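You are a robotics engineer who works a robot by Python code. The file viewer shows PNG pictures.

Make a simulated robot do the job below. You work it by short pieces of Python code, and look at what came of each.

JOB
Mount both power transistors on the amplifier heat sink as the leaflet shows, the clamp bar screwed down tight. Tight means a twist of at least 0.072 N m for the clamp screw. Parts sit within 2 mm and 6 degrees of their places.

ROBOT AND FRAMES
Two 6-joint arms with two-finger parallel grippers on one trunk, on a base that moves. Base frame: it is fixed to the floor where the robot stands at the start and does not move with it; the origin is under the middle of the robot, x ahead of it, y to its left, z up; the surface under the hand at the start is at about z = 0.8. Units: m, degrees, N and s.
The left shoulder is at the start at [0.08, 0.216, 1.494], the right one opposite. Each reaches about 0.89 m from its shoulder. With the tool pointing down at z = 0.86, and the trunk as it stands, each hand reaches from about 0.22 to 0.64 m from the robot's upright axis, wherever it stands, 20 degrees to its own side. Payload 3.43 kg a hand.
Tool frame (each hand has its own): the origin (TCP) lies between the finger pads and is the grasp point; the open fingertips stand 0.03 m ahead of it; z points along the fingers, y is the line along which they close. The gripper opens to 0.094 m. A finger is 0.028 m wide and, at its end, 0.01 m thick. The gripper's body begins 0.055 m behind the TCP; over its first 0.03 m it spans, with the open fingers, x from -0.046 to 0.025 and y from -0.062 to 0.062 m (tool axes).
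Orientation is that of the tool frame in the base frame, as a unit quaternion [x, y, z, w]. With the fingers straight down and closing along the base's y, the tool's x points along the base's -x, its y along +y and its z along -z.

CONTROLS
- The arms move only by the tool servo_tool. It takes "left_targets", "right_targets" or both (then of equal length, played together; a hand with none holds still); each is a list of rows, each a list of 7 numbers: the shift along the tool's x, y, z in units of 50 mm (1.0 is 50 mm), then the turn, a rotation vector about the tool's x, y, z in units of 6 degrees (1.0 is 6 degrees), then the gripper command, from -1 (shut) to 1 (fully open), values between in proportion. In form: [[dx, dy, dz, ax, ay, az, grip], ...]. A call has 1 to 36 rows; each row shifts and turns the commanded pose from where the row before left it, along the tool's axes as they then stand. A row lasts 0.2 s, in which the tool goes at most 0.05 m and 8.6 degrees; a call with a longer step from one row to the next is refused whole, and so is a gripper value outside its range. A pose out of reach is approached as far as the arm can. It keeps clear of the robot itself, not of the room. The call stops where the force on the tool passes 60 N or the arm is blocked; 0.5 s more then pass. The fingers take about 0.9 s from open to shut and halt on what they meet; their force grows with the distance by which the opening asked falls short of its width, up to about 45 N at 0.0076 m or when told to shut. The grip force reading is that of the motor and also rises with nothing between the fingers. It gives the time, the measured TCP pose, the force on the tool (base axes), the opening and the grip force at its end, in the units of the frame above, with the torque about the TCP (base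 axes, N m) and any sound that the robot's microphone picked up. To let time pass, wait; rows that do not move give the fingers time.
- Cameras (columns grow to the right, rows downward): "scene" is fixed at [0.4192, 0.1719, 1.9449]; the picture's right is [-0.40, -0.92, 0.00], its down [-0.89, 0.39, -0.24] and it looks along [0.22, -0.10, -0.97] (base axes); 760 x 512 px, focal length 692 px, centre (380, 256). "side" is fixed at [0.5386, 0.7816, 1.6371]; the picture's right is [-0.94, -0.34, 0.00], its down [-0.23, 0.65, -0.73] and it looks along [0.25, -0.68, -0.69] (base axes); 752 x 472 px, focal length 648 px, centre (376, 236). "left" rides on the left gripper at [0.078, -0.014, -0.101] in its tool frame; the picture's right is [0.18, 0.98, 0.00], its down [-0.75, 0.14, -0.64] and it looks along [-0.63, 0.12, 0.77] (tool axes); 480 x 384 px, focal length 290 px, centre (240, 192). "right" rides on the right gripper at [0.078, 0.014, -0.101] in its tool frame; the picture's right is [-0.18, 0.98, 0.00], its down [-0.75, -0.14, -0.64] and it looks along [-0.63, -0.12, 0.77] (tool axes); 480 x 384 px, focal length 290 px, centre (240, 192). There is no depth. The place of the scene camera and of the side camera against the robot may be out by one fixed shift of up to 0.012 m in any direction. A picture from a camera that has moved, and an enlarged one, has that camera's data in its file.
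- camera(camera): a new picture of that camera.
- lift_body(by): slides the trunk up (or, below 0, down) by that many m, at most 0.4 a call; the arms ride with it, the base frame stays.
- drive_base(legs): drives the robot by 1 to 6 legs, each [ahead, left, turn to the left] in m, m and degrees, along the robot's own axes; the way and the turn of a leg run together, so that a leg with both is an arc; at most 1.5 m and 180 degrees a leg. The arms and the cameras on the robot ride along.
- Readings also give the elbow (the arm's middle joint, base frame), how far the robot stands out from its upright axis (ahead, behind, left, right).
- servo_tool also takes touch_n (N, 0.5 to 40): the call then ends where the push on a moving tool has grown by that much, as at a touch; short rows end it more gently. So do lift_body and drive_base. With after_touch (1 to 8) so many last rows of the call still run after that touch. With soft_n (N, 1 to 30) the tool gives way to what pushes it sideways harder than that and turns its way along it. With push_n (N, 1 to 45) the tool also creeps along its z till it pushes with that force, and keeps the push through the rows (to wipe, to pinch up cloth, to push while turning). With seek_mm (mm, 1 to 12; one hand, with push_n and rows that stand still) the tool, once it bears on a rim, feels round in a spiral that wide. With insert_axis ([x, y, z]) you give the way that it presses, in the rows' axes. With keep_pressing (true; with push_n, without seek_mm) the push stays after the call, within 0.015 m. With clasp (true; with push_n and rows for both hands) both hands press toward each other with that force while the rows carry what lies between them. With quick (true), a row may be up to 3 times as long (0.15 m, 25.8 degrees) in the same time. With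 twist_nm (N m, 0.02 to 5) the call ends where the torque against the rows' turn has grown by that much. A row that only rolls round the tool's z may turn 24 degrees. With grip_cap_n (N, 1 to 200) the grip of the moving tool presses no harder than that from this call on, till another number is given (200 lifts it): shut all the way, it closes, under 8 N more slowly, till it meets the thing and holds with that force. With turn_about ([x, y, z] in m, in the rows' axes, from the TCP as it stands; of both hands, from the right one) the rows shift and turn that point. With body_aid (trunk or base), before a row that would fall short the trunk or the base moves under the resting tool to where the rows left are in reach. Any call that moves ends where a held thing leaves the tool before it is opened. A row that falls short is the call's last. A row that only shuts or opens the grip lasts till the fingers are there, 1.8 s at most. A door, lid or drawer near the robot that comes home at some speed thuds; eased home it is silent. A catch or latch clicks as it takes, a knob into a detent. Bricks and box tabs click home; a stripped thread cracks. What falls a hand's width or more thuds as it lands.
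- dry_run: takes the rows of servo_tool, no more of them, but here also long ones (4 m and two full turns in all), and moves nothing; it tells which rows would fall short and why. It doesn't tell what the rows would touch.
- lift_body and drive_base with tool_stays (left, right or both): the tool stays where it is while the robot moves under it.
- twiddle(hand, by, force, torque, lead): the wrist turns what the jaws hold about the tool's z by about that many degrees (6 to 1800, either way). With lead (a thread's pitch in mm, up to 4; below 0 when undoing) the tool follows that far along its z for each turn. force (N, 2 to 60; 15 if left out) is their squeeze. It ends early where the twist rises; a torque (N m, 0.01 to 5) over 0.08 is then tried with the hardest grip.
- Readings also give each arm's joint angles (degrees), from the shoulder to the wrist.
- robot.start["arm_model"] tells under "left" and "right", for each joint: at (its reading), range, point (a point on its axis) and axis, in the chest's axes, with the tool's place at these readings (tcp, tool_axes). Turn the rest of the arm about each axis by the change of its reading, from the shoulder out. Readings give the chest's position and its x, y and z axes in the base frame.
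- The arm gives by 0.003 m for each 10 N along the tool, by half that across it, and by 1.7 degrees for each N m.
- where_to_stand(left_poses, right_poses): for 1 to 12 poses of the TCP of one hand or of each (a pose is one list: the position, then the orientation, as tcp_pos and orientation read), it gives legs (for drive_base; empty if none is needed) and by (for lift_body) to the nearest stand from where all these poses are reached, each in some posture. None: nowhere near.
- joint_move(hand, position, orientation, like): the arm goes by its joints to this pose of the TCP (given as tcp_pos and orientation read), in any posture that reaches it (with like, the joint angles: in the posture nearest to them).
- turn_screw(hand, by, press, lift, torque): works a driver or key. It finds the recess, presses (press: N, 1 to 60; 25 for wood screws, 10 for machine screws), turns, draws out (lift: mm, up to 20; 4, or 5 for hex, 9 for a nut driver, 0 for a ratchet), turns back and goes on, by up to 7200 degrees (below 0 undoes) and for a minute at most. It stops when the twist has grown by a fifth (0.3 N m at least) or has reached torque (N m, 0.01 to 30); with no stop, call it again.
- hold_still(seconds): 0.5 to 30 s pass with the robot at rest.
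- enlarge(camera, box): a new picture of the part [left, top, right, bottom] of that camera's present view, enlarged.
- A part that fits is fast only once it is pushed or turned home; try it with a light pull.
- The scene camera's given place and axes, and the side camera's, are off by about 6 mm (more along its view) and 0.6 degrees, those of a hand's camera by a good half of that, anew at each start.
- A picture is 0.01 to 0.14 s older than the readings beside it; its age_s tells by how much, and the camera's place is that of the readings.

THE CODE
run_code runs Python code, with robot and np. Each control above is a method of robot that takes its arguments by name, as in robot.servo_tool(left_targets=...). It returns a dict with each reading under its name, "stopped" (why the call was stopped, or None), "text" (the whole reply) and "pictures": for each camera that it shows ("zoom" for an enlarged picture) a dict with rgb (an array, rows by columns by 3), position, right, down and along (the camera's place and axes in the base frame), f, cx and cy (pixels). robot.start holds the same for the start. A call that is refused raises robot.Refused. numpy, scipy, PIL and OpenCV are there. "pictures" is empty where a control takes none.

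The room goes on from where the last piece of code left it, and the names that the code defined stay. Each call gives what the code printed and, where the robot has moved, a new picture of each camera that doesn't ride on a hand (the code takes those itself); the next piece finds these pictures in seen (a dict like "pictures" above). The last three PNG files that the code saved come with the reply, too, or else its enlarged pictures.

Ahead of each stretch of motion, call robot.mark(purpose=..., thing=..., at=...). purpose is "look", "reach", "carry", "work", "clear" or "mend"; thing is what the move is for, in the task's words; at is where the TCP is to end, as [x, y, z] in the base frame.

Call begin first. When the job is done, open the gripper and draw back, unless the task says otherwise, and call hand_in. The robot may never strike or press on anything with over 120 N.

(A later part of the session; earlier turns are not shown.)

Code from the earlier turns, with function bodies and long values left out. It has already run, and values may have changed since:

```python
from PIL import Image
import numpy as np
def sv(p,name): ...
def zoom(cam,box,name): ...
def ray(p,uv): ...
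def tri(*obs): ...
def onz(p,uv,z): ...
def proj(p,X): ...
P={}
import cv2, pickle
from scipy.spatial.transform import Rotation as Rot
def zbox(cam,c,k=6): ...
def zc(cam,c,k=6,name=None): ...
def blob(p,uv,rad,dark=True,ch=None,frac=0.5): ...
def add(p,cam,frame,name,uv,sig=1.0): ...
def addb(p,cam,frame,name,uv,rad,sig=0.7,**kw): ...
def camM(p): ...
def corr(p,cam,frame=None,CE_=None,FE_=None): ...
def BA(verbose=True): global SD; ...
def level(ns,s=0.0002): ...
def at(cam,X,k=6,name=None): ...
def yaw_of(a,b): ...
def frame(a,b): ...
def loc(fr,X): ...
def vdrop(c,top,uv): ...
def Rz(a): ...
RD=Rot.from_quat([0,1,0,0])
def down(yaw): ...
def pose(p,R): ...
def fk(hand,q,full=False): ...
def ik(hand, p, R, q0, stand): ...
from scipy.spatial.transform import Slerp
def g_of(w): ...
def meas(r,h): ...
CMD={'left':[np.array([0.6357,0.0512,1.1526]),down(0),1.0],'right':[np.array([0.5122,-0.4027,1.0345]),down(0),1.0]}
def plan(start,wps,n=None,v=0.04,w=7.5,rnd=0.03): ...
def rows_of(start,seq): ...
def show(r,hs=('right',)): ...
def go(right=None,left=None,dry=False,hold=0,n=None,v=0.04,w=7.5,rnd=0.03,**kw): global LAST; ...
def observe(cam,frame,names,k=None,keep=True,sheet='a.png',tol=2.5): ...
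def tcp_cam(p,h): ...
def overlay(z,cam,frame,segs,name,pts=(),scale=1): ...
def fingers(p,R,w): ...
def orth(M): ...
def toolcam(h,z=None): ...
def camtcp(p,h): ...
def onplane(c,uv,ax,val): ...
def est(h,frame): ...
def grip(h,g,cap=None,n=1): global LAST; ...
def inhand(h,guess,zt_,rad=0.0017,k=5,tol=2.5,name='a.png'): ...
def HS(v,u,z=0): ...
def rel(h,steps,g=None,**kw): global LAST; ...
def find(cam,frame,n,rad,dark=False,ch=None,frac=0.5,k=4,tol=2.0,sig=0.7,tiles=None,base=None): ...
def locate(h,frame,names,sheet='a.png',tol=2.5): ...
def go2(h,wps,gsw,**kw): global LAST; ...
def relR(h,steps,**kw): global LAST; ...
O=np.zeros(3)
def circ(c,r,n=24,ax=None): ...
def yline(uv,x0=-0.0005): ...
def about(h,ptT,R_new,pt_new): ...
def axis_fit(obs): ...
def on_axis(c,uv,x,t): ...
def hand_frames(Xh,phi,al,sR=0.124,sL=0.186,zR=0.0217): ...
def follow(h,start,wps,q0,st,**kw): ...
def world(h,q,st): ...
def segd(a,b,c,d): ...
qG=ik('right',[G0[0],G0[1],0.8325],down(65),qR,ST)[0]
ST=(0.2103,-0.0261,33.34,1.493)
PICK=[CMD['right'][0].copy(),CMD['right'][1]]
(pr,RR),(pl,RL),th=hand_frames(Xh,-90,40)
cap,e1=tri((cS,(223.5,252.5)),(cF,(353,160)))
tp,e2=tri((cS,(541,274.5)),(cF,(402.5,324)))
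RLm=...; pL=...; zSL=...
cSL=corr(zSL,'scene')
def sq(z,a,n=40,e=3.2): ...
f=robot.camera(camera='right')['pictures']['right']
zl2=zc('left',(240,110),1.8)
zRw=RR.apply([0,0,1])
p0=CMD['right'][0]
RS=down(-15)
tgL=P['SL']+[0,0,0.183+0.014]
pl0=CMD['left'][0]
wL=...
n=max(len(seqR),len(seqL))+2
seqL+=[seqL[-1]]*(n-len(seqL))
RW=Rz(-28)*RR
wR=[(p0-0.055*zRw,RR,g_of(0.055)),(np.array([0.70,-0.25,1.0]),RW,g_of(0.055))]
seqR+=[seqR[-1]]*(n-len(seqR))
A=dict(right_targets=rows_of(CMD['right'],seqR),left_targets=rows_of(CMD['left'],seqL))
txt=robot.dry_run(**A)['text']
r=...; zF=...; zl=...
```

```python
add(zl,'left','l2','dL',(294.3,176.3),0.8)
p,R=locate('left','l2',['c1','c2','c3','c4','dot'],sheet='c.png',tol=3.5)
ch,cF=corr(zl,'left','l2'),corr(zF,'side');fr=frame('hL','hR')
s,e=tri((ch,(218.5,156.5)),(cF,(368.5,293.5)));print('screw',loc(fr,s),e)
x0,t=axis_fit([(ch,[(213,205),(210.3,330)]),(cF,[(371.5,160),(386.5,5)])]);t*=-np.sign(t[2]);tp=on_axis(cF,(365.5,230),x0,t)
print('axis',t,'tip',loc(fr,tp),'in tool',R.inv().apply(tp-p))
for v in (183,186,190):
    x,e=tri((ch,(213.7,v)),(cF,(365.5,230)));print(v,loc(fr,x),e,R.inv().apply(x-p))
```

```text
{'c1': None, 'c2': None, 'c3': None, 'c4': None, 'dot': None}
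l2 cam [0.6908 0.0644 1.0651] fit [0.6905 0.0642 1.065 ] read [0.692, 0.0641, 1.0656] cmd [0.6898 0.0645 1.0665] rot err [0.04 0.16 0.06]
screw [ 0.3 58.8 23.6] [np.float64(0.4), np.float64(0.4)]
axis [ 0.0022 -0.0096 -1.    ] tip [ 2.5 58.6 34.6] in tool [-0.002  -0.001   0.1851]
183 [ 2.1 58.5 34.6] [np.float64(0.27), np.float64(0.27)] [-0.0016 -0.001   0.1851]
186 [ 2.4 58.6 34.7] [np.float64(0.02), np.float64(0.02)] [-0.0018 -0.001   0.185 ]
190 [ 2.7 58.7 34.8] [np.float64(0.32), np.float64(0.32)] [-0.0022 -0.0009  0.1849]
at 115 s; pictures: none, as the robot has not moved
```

```python
TIPL=np.array([-0.0019,-0.001,0.185])
CMD['left'][0]=p.copy()
d=fr[1]@np.array([-0.0021,0.0003,-0.0055])
robot.mark(purpose="work",thing="left clamp screw",at=[float(x) for x in p+d-[0,0,0.012]])
r=rel('left',[d*0.6,d*0.4,O])
r=robot.turn_screw(hand='left',by=1080,press=10,lift=4,torque=0.12);LAST=r;print(r['text'])
zF=at('side',P['SL']+[0,0,0.0],12,'a.png');zl=zc('left',(235,62),5,'b.png');zF2=at('side',HS(0,0,0.03),5,'c.png')
```

```text
t 115.5 stopped None chest [0.2098, -0.0253, 1.4932]
left [0.6897 0.0654 1.0599] err [1.  0.2 0.4] [ 0.01  0.11 -0.06] F [0.4, -0.3, -0.7] M [0.0, 0.0, -0.01] w 0.033 gf 45.2 q [-47.5, 33.7, 0.0, 72.4, 0.0, -106.2, -1.0]
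time: 172.7
left_tcp_pos: [0.6897, 0.0648, 1.0547]
left_orientation: [0.919, 0.394, 0.004, 0.0]
left_wrist_force: [-0.4, -0.5, 0.0]
left_moment: [0.01, -0.01, 0.01]
left_gripper_width: 0.0328
left_grip_force: 44.8
left_joint angles: [-47.6, 33.4, 0.0, 72.0, -0.3, -105.0, -119.3]
left_elbow: [0.3811, 0.1439, 1.2083]
right_tcp_pos: [0.701, -0.2498, 1.0028]
right_orientation: [0.777, 0.468, 0.361, -0.218]
right_wrist_force: [0.3, 0.3, -0.3]
right_moment: [0.02, 0.02, 0.01]
right_gripper_width: 0.0549
right_grip_force: 0.0
right_joint angles: [77.7, -5.0, 0.0, 102.5, 50.3, -107.5, 85.1]
right_elbow: [0.3984, -0.1663, 1.1284]
trunk travel left (down, up): [-0.825, 0.015]
robot x, y, heading: [0.2143, -0.0261, 33.5]
stands out: [0.549, 0.379, 0.373, 0.591]
chest position: [0.2101, -0.0255, 1.4932]
chest axes: [[0.8355, 0.5496, -0.0004], [-0.5496, 0.8355, 0.0003], [0.0004, 0.0, 1.0]]
turned: 850.0
at 173 s; pictures: scene, side, a.png, b.png, c.png
```

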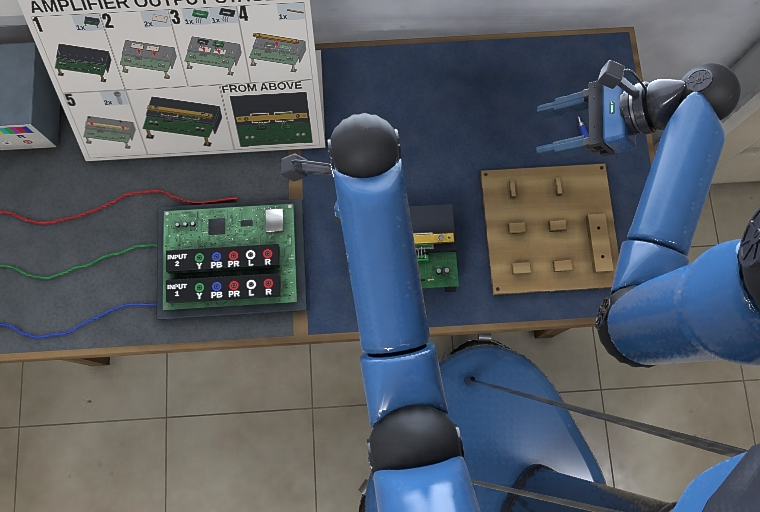

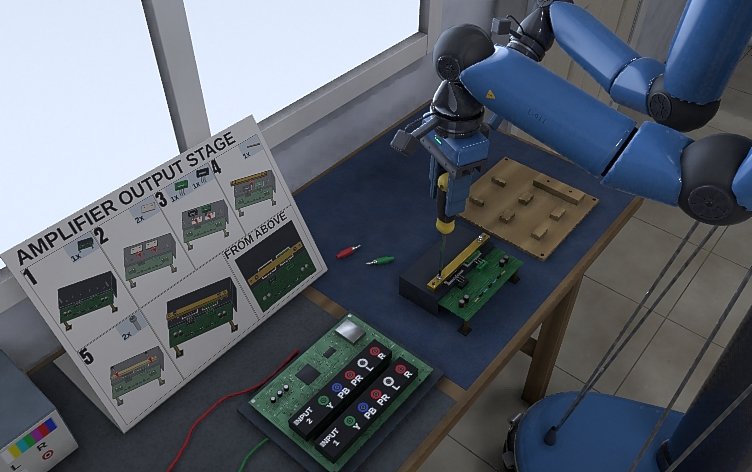

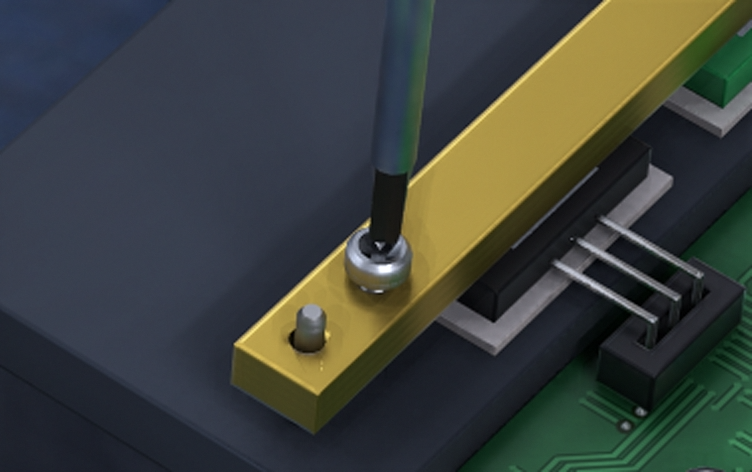

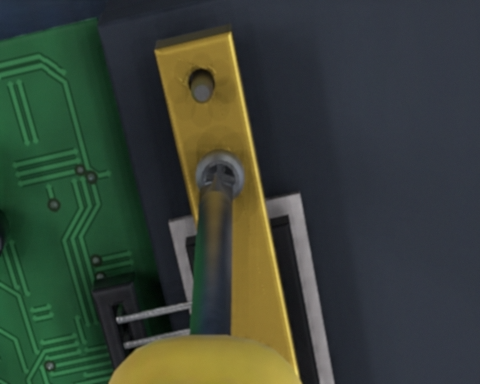

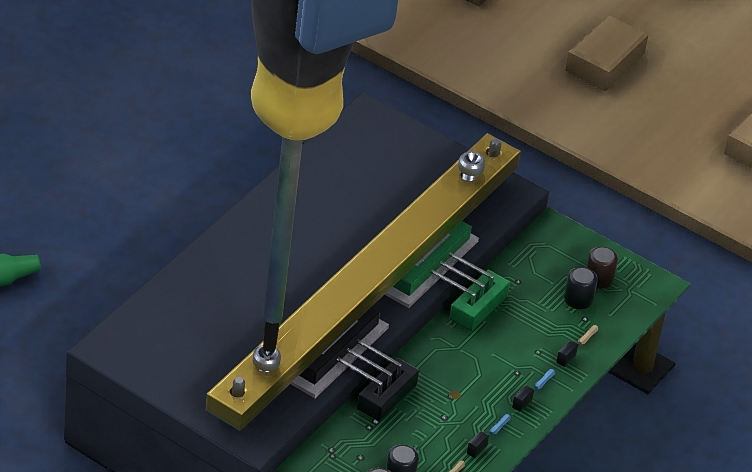

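```python
def screwfit(z,v,u,name,zs_,cam='side'):
    c=corr(z,cam);segs=[]
    im=[]
    for zt_ in zs_:
        X=HS(v,u,zt_);segs=circ(X-[0,0,0.0037],0.00475,32)+circ(X,0.0036,32)
        overlay(z,cam,0,segs,'tmp.png',scale=2);uv=(proj(c,X)*2).astype(int)
        t=np.array(Image.open('tmp.png'))[uv[1]-120:uv[1]+160,uv[0]-130:uv[0]+130].copy();cv2.putText(t,'%.1f'%(zt_*1000),(4,20),0,0.7,(255,255,255),2);im.append(t)
    Image.fromarray(np.hstack(im)).save(name)
zF=at('side',P['SL'],14)
screwfit(zF,0.0001,0.0591,'a.png',[0.0210,0.0215,0.022,0.0225])
zR_=at('side',P['SR'],14);screwfit(zR_,0.0,-0.0589,'b.png',[0.023,0.0235,0.024,0.0245])
```

```text
at 173 s; pictures: a.png, tmp.png, b.png
```

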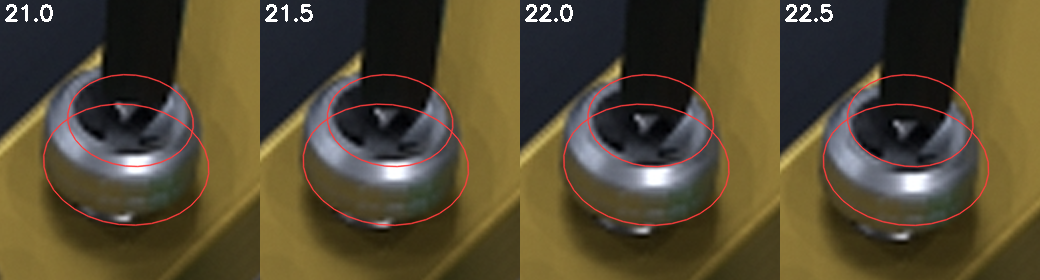

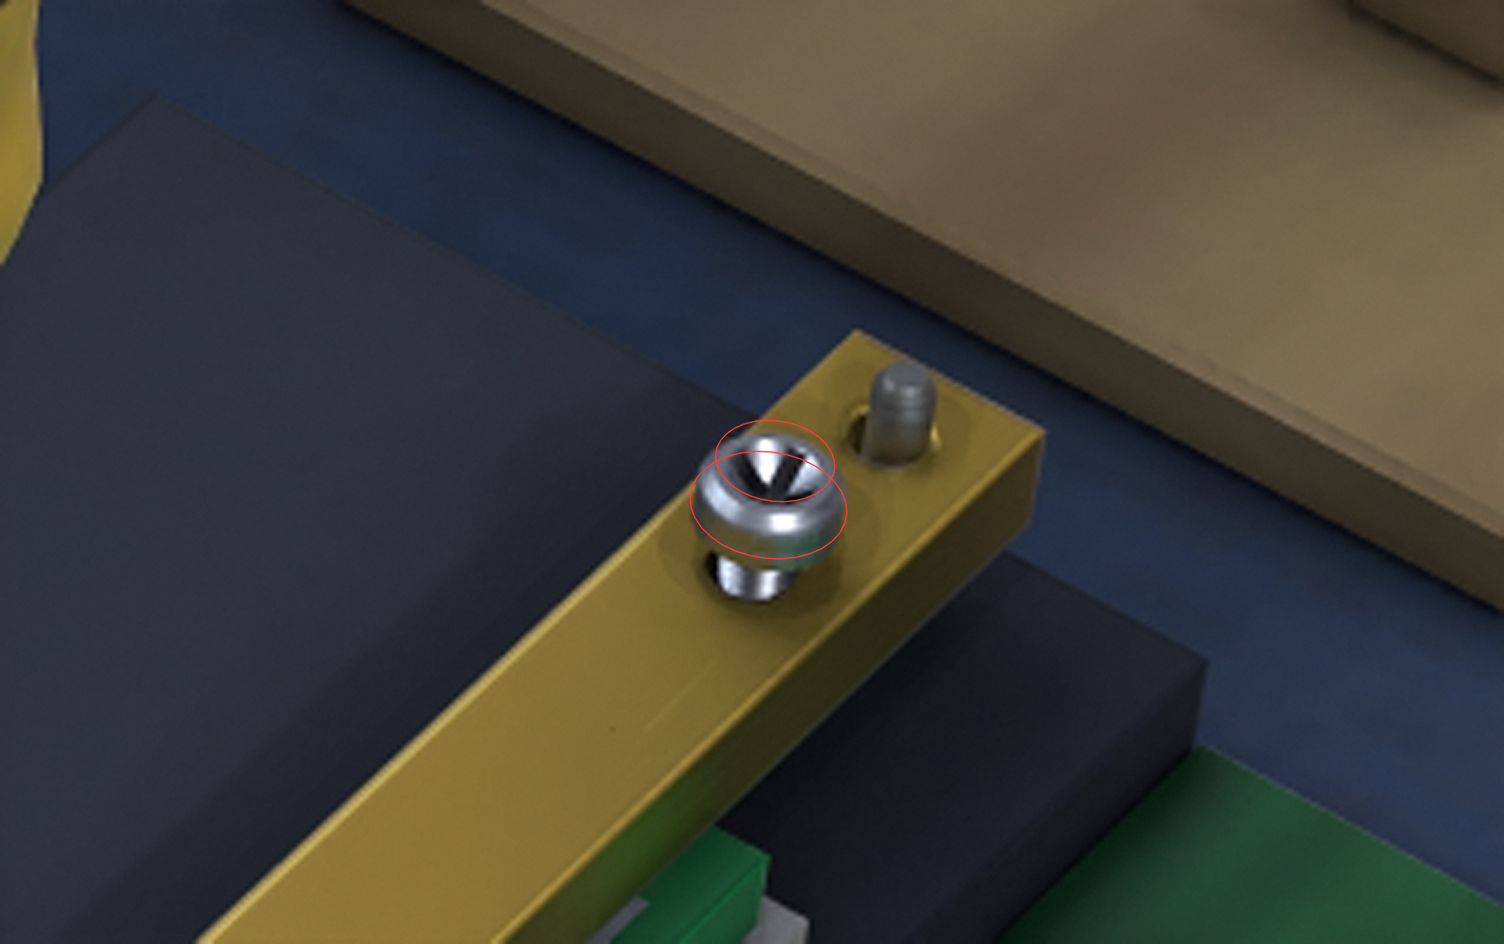

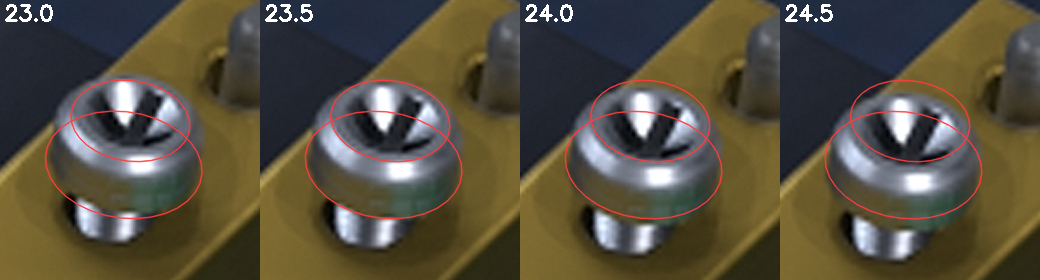

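```python
r=robot.turn_screw(hand='left',by=980,press=10,lift=4,torque=0.12);LAST=r
def brief(r):print([l for l in r['text'].split('\n') if l.startswith(('time','left_tcp','left_or','left_wrist','left_mom','left_gripper','left_joint')) or not l.startswith(('left','right','trunk','robot x','stands','chest'))],r['stopped'])
brief(r)
zF=at('side',P['SL'],14,'b.png');screwfit(zF,0.0,0.0594,'a.png',[0.019,0.0195,0.020,0.0205]);zF2=at('side',HS(0,0,0.03),5,'c.png')
```

```text
['time: 219.8', 'left_tcp_pos: [0.6891, 0.0658, 1.0532]', 'left_orientation: [0.835, 0.55, 0.005, -0.001]', 'left_wrist_force: [-0.3, 0.5, -0.3]', 'left_moment: [-0.02, -0.02, -0.02]', 'left_gripper_width: 0.0328', 'left_joint angles: [-47.7, 33.3, 0.0, 71.9, -0.5, -104.8, -99.1]', 'turned: 912.0'] None
at 220 s; pictures: scene, side, tmp.png, a.png, c.png
```

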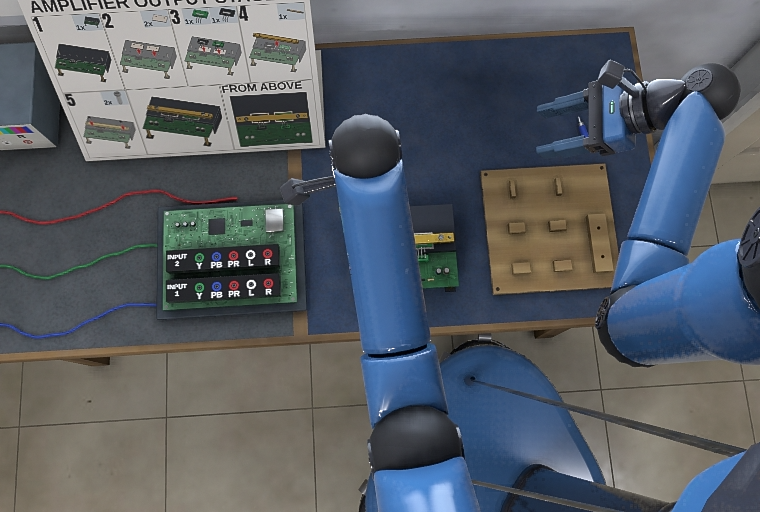

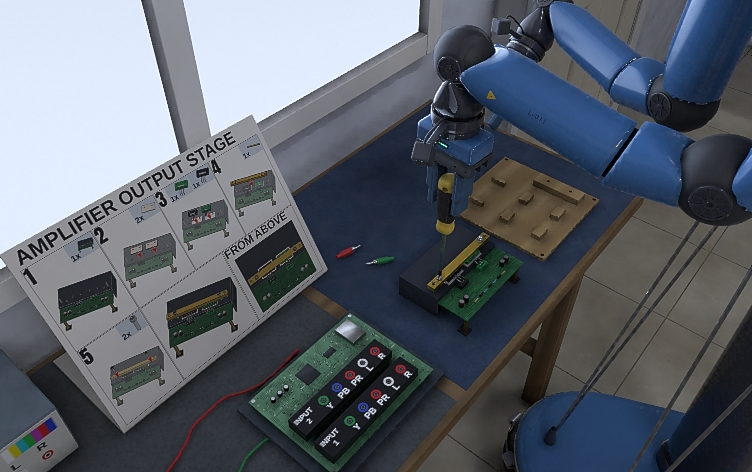

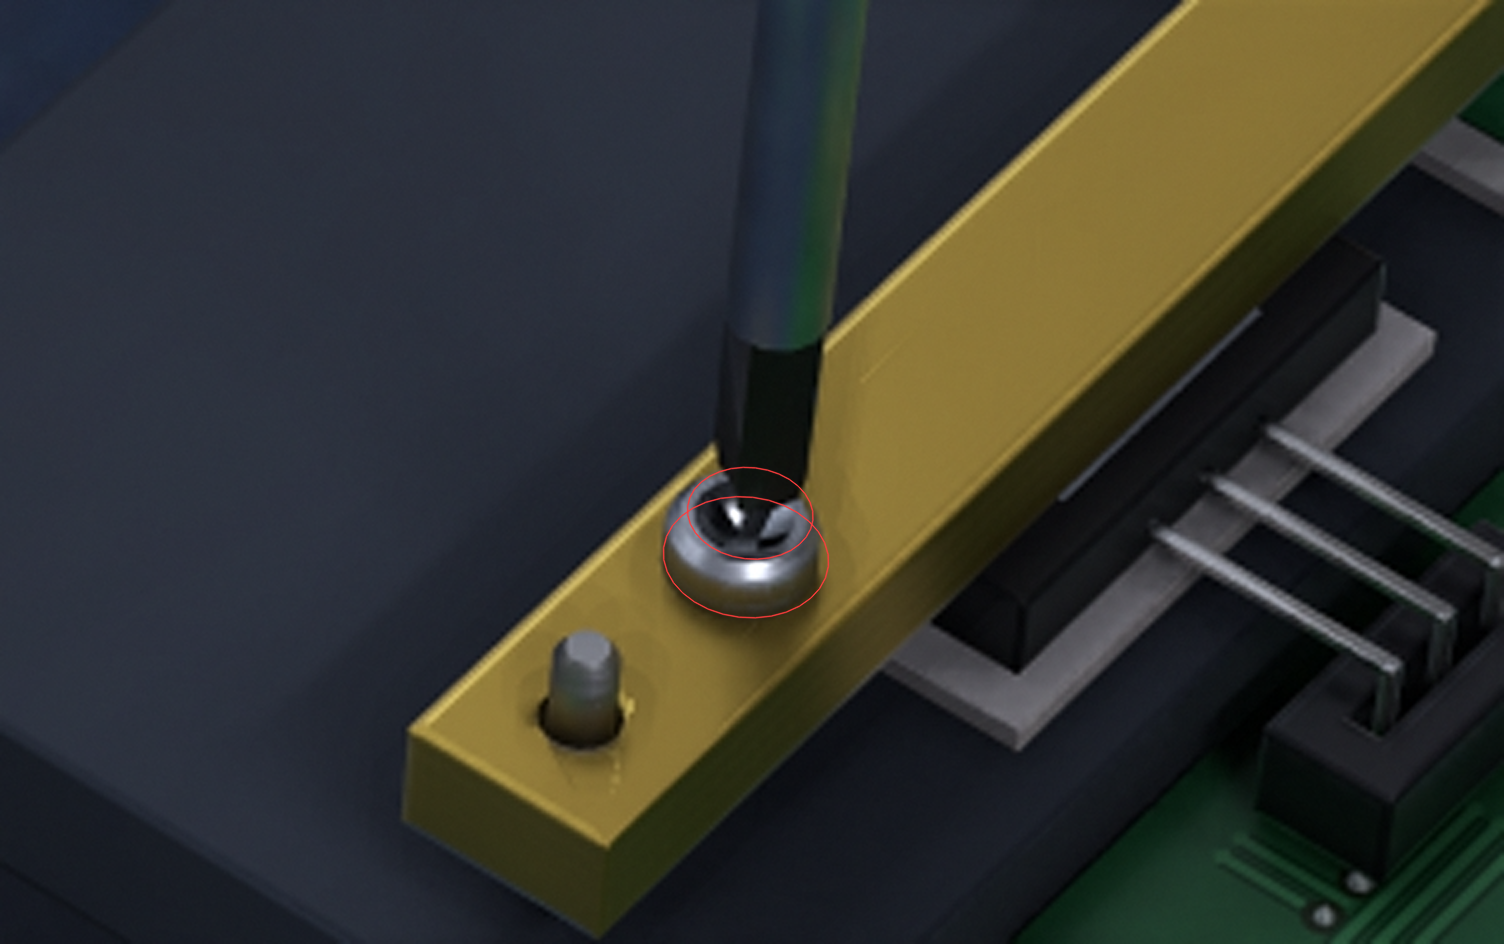

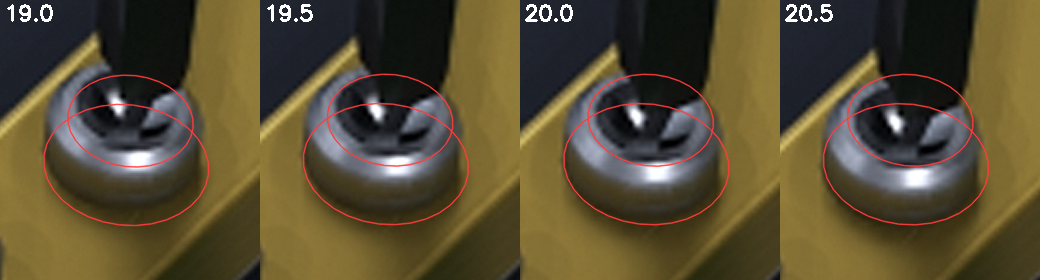

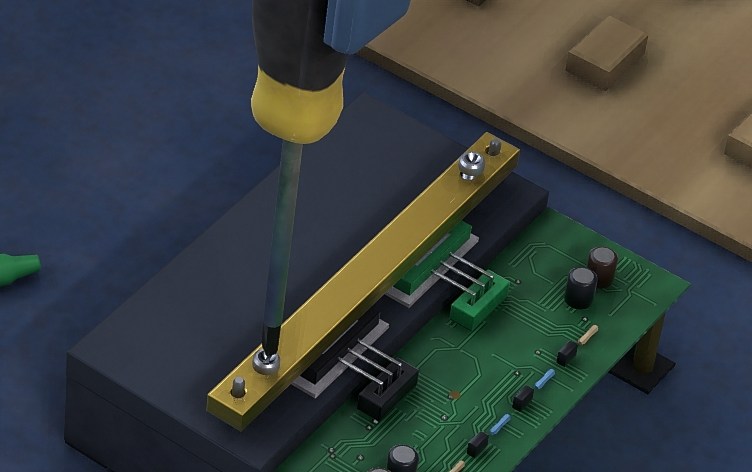

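```python
zR2=at('side',P['SR'],14)
a=np.asarray(zR_['rgb']).astype(np.uint8);b=np.asarray(zR2['rgb']).astype(np.uint8)
Image.fromarray(cv2.resize(np.hstack([a[140:400,250:560],b[140:400,250:560]]),None,fx=2,fy=2,interpolation=cv2.INTER_CUBIC)).save('a.png')
def shift(a,b,box):
    l,t,r_,bt=box;g=lambda im:cv2.GaussianBlur(im.astype(np.float32).mean(2),(0,0),1.2)
    A_,B_=g(a),g(b);res=cv2.matchTemplate(B_[t-15:bt+15,l-15:r_+15],A_[t:bt,l:r_],cv2.TM_CCOEFF_NORMED);res=cv2.resize(res,None,fx=10,fy=10,interpolation=cv2.INTER_CUBIC);j=np.unravel_index(res.argmax(),res.shape);return (j[1]+0.5)/10-15.5,(j[0]+0.5)/10-15.5,res.max()
print('bar corner',shift(a,b,(490,195,535,275)),'far corner',shift(a,b,(405,155,440,180)),'sink corner',shift(a,b,(570,310,620,390)),'screw',shift(a,b,(350,222,420,280)),'px/mm',zR2['f']/1180)
zl=zc('left',(235,62),6,'b.png')
```

```text
bar corner (np.float64(-1.4499999999999993), np.float64(-4.050000000000001), np.float32(0.99615294)) far corner (np.float64(-1.5500000000000007), np.float64(-4.25), np.float32(0.99919873)) sink corner (np.float64(0.05000000000000071), np.float64(0.15000000000000036), np.float32(0.99899775)) screw (np.float64(-0.15000000000000036), np.float64(-0.15000000000000036), np.float32(0.99929714)) px/mm 7.796610169491525
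at 220 s; pictures: a.png, b.png
```

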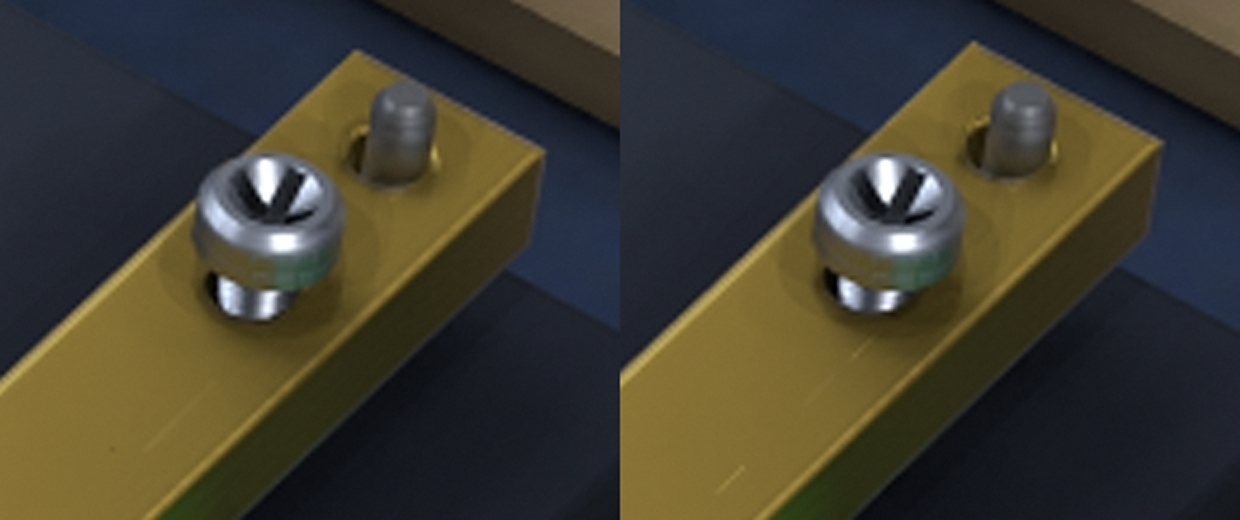

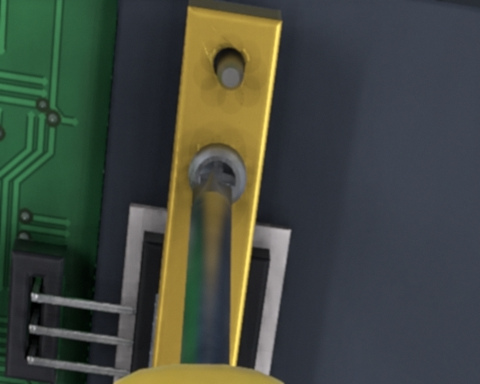

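```python
def sync(h):
    f=robot.camera(camera=h)['pictures'][h];pc_,Rc_=camtcp(f,h);pm,Rm=meas(LAST,h)
    CMD[h][0]=(pc_+pm-[0.0008,0,0.0005])/2;CMD[h][1]=Rot.concatenate([Rc_,Rm]).mean();print('sync',pc_,pm,np.degrees((Rc_*Rm.inv()).as_rotvec()));return CMD[h][0].copy(),CMD[h][1]
p0,R0_=sync('left')
RS2=down(-30);tipt=HS(-0.0001,-0.0589,0.0236+0.0065);tg=tipt-RS2.apply(TIPL)
robot.mark(purpose="carry",thing="screwdriver, to the right clamp screw",at=[float(x) for x in tg])
sl=Slerp([0,1],Rot.concatenate([R0_,RS2]))
r=go(left=[(p0+[0,0,0.022],sl(0.1),-1),(np.r_[tg[:2],p0[2]+0.022],sl(0.93),-1),(tg,RS2,-1)],v=0.02,rnd=0.012,w=8,hold=2)
zF=at('side',P['SR']+[0,0,0.008],12,'a.png');zl=zc('left',(235,62),5,'b.png')
```

```text
sync [0.6866 0.0631 1.0527] [0.6891 0.0658 1.0532] [ 0.033   0.0508 -0.0376]
t 222.0 stopped None chest [0.2098, -0.0257, 1.4932]
left [ 0.6591 -0.0213  1.0743] err [11.9 23.3 13.9] [  0.12   0.45 -20.93] F [0.6, 0.3, 1.1] M [-0.01, 0.01, -0.05] w 0.0328 gf 45.2 q [-57.0, 34.3, 0.0, 74.3, 0.0, -108.9, -27.2]
at 222 s; pictures: scene, side, a.png, b.png
```

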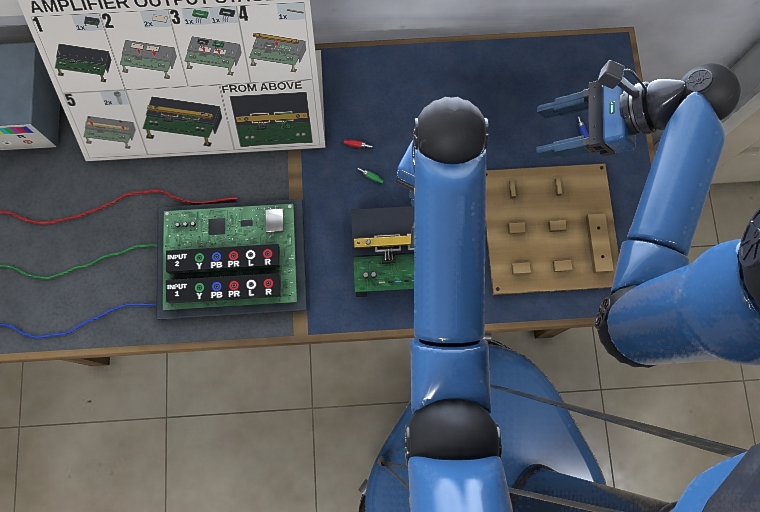

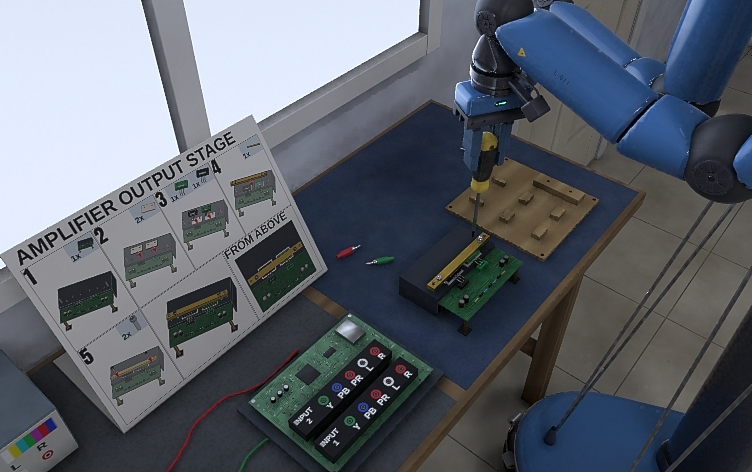

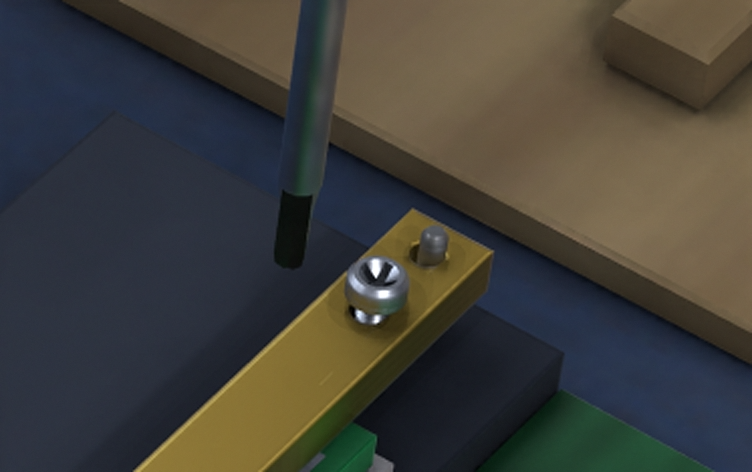

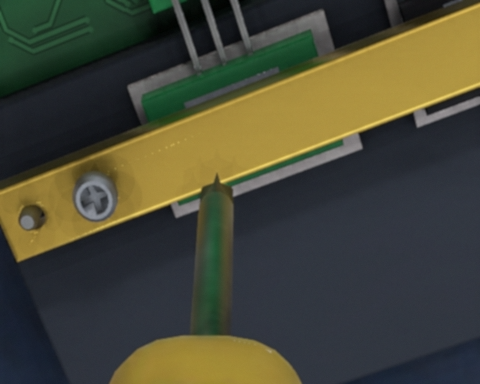

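```python
print(r['text']);print({k:v for k,v in r.items() if k not in('pictures','text') and not k.startswith(('left_','right_'))})
f=robot.camera(camera='left')['pictures']['left'];print(camtcp(f,'left')[0],(camtcp(f,'left')[1]*RD.inv()).as_euler('xyz',degrees=True),tg,len(plan([p0,R0_,-1],[(p0+[0,0,0.022],sl(0.1),-1),(np.r_[tg[:2],p0[2]+0.022],sl(0.93),-1),(tg,RS2,-1)],v=0.02,rnd=0.012,w=8)))
```

```text
time: 222.0
left_tcp_pos: [0.6591, -0.0213, 1.0743]
left_orientation: [0.43, 0.903, 0.0, -0.004]
left_wrist_force: [0.6, 0.3, 1.1]
left_moment: [-0.01, 0.01, -0.05]
left_gripper_width: 0.0328
left_grip_force: 45.2
left_joint angles: [-57.0, 34.3, 0.0, 74.3, 0.0, -108.9, -27.2]
left_elbow: [0.3725, 0.1054, 1.2138]
left hand out of reach, approached as far as the arm can: row 10 (row 10: the arm would meet the robot's body; short by 0.009 m and 6.0 degrees)
right_tcp_pos: [0.7008, -0.25, 1.0027]
right_orientation: [0.777, 0.468, 0.361, -0.218]
right_wrist_force: [-0.9, 0.2, -0.8]
right_moment: [0.0, 0.02, 0.01]
right_gripper_width: 0.0549
right_grip_force: 0.1
right_joint angles: [77.6, -5.0, 0.0, 102.5, 50.3, -107.5, 85.1]
right_elbow: [0.3984, -0.1663, 1.1284]
left joints allow a turn about the tool's z of: [140.0, -200.0]
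trunk travel left (down, up): [-0.825, 0.015]
robot x, y, heading: [0.2143, -0.0261, 33.5]
stands out: [0.431, 0.379, 0.373, 0.591]
chest position: [0.2098, -0.0257, 1.4932]
chest axes: [[0.8355, 0.5496, -0.0001], [-0.5496, 0.8355, 0.0003], [0.0002, -0.0002, 1.0]]
{'stopped': None, 'time': 222.0, 'left hand out of reach, approached as far as the arm can': "row 10 (row 10: the arm would meet the robot's body; short by 0.009 m and 6.0 degrees)", "left joints allow a turn about the tool's z of": [140.0, -200.0], 'trunk travel left (down, up)': [-0.825, 0.015], 'robot x, y, heading': [0.2143, -0.0261, 33.5], 'stands out': [0.431, 0.379, 0.373, 0.591], 'chest position': [0.2098, -0.0257, 1.4932], 'chest axes': [[0.8355, 0.5496, -0.0001], [-0.5496, 0.8355, 0.0003], [0.0002, -0.0002, 1.0]]}
[ 0.6578 -0.0197  1.0746] [ -0.1695   0.4705 -50.8318] [ 0.6472 -0.0446  1.0604] 13
at 222 s; pictures: none, as the robot has not moved
```

```python
p0,R0_=sync('left')
for yw in(-50,-30,-90):
    Rt=down(yw);t_=tipt-Rt.apply(TIPL)
    print(yw,ik('left',t_,Rt,LAST['left_joint angles'],ST)[0].round(1));go(left=[(np.r_[t_[:2],p0[2]-0.003],Rt,-1),(t_,Rt,-1)],v=0.008,dry=True)
print(robot.where_to_stand(left_poses=[pose(tipt-down(-30).apply(TIPL)-[0,0,0.012],down(-30)),pose(HS(0,0.059,0.2),down(-30)),pose(HS(0,-0.075,0.2),down(-30))])['text'])
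```

```text
sync [ 0.6578 -0.0197  1.0746] [ 0.6591 -0.0213  1.0743] [0.0614 0.0144 0.0954]
-50 [ -59.7   33.6    0.    72.8    0.  -106.3  -23.7]
7 rows: left hand would fall short: row 2, 3, 4, 5 (row 2: the arm would meet the robot's body; short by 0.006 m and 0.0 degrees; no clear posture reaches the last pose from here; it does with the base -0.071 m ahead and -0.071 to the left; it does with the tool turned by [-10.0, 11.0, 0.0] degrees about the base axes; with body_aid the robot looks for a place from which the rows are in reach)
-30 [ -59.7   33.5    0.    72.9    0.  -106.4   -3.6]
7 rows: left hand would fall short: row 2, 3, 4, 5 (row 2: the arm would meet the robot's body; short by 0.006 m and 5.0 degrees; no clear posture reaches the last pose from here; it does with the base -0.071 m ahead and -0.071 to the left; it does with the tool turned by [-13.0, 7.0, 0.0] degrees about the base axes; with body_aid the robot looks for a place from which the rows are in reach)
-90 [ -59.6   33.8    0.    72.4    0.  -106.2  -63.7]
9 rows: left hand would fall short: row 2, 3, 4, 5, 6, 7 (row 2: the arm would meet the robot's body; short by 0.004 m and 6.0 degrees; no clear posture reaches the last pose from here; it does with the base -0.071 m ahead and -0.071 to the left; it does with the tool turned by [-15.0, 0.0, 0.0] degrees about the base axes; with body_aid the robot looks for a place from which the rows are in reach)
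legs: [[0.0, 0.0, -15.0]]
by: 0.0
at 222 s; pictures: scene, side
```

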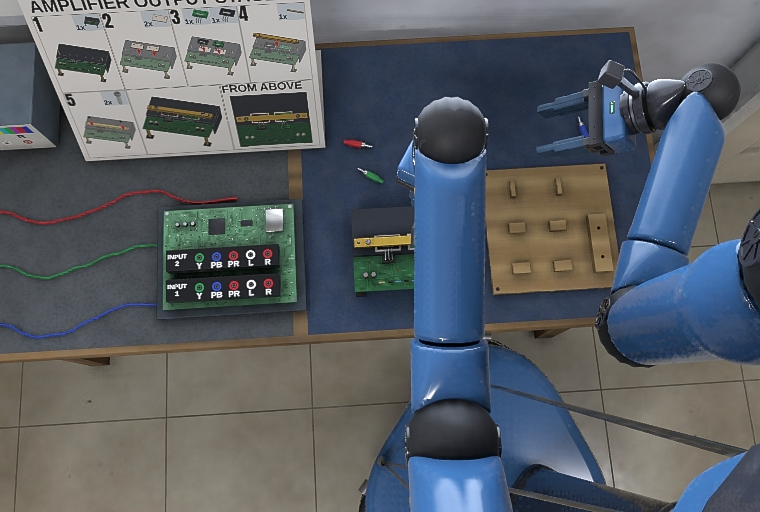

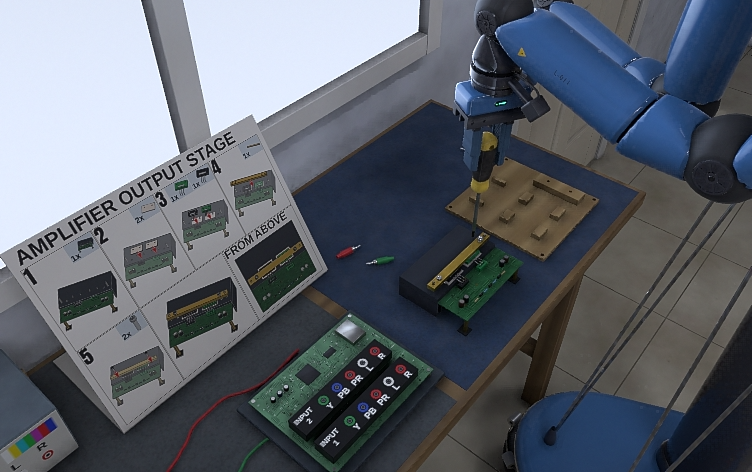

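```python
for st in[(0.2103,-0.0261,23.3,1.493)]:print(ik('left',tipt-down(-40).apply(TIPL),down(-40),LAST['left_joint angles'],st)[0].round(1),ik('right',PICK[0],PICK[1],qG,st))
robot.mark(purpose="mend",thing="left arm's reach to the right clamp screw",at=[float(x) for x in p0])
r=robot.drive_base(legs=[[0,0,-10]],tool_stays="both");LAST=r;brief(r);print(r['chest position'],r['chest axes'])
ST=(r['chest position'][0],r['chest position'][1],np.degrees(np.arctan2(r['chest axes'][0][1],r['chest axes'][0][0])),1.493)
sync('right');p0,R0_=sync('left')
RS2=down(-45);tg=tipt-RS2.apply(TIPL)
wps=[(np.r_[tg[:2],p0[2]-0.004],RS2,-1),(tg,RS2,-1)]
d_=go(left=wps,v=0.012,rnd=0.008,dry=True)
if 'short' not in d_['text']:
    robot.mark(purpose="carry",thing="screwdriver, to the right clamp screw",at=[float(x) for x in tg])
    r=go(left=wps,v=0.012,rnd=0.008,hold=2)
    zF=at('side',P['SR']+[0,0,0.008],12,'a.png');zl=zc('left',(235,62),5,'b.png')
```

```text
[ -52.2   27.9    0.    82.3    0.  -110.2  -11.1] (array([ 46.2091,  32.7063,   0.    ,  31.6246,  -0.0168, -64.3517, -87.6119]), np.float64(9.279741859323129e-12))
['time: 224.1', 'left_tcp_pos: [0.6574, -0.0209, 1.076]', 'left_orientation: [0.43, 0.903, 0.002, -0.003]', 'left_wrist_force: [-0.6, 0.9, -0.3]', 'left_moment: [0.01, -0.01, 0.01]', 'left_gripper_width: 0.0328', 'left_joint angles: [-49.6, 28.4, 0.0, 84.4, -0.2, -112.9, -24.8]'] None
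[0.2098, -0.0255, 1.4932] [[0.9183, 0.396, -0.0002], [-0.396, 0.9183, 0.0001], [0.0002, 0.0, 1.0]]
sync [ 0.7008 -0.2496  0.9998] [ 0.701  -0.2494  1.0027] [-0.003   0.0714  0.0802]
sync [ 0.6572 -0.0212  1.0749] [ 0.6574 -0.0209  1.076 ] [-0.0072 -0.0366  0.0036]
6 rows: every row is in reach
t 225.7 stopped None chest [0.2097, -0.0254, 1.4932]
left [ 0.6487 -0.0448  1.0607] err [ 1.  -0.5  0.3] [-0.26 -0.02 -0.03] F [-0.6, 0.3, -0.7] M [0.01, 0.01, 0.0] w 0.0328 gf 45.3 q [-52.1, 28.1, 0.0, 82.1, 0.2, -110.2, -16.1]
at 226 s; pictures: scene, side, a.png, b.png
```

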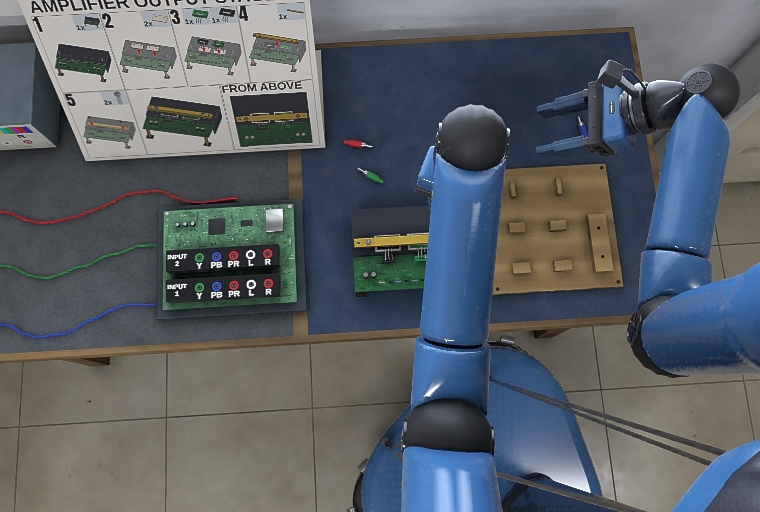

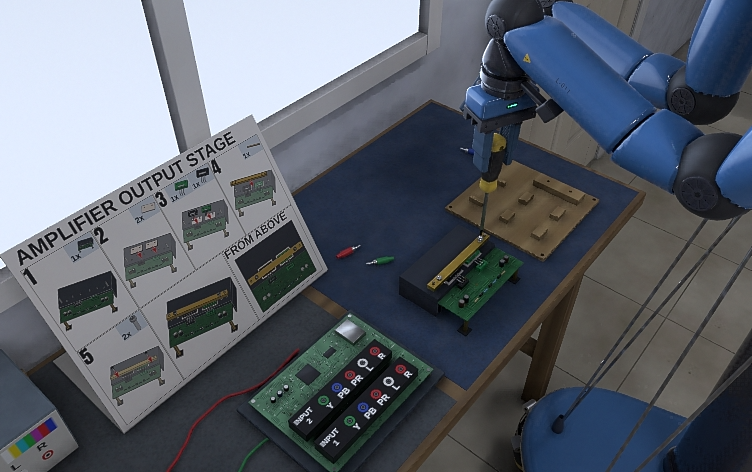

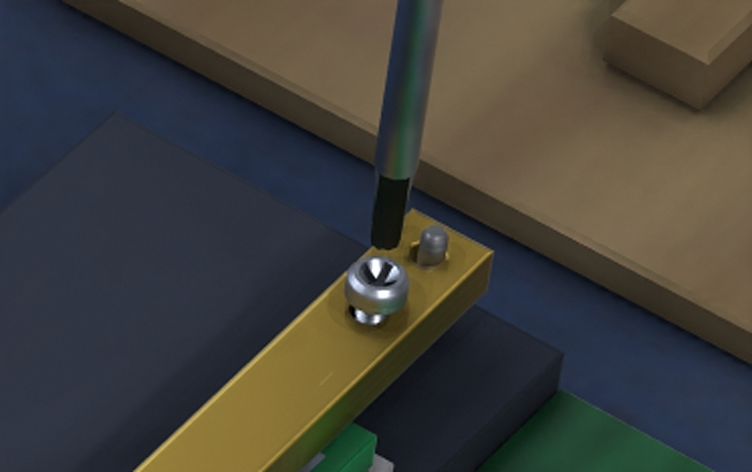

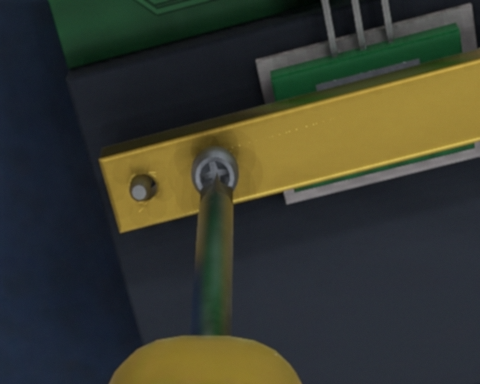

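```python
robot.mark(purpose="work",thing="right clamp screw",at=[float(x) for x in tg-[0,0,0.012]])
r=robot.turn_screw(hand='left',by=2200,press=10,lift=4,torque=0.12);LAST=r;brief(r)
zF=at('side',P['SR'],14,'b.png');screwfit(zF,0.0,-0.0589,'a.png',[0.0205,0.021,0.0215,0.022]);zF2=at('side',HS(0,0,0.03),5,'c.png')
```

```text
['time: 286.3', 'left_tcp_pos: [0.6483, -0.0454, 1.0558]', 'left_orientation: [0.981, 0.195, 0.004, -0.001]', 'left_wrist_force: [1.4, 0.9, -1.7]', 'left_moment: [0.02, -0.04, 0.0]', 'left_gripper_width: 0.0328', 'left_joint angles: [-52.5, 27.7, 0.0, 81.6, -0.3, -109.0, -128.5]', 'turned: 828.0'] None
at 286 s; pictures: scene, side, tmp.png, a.png, c.png
```

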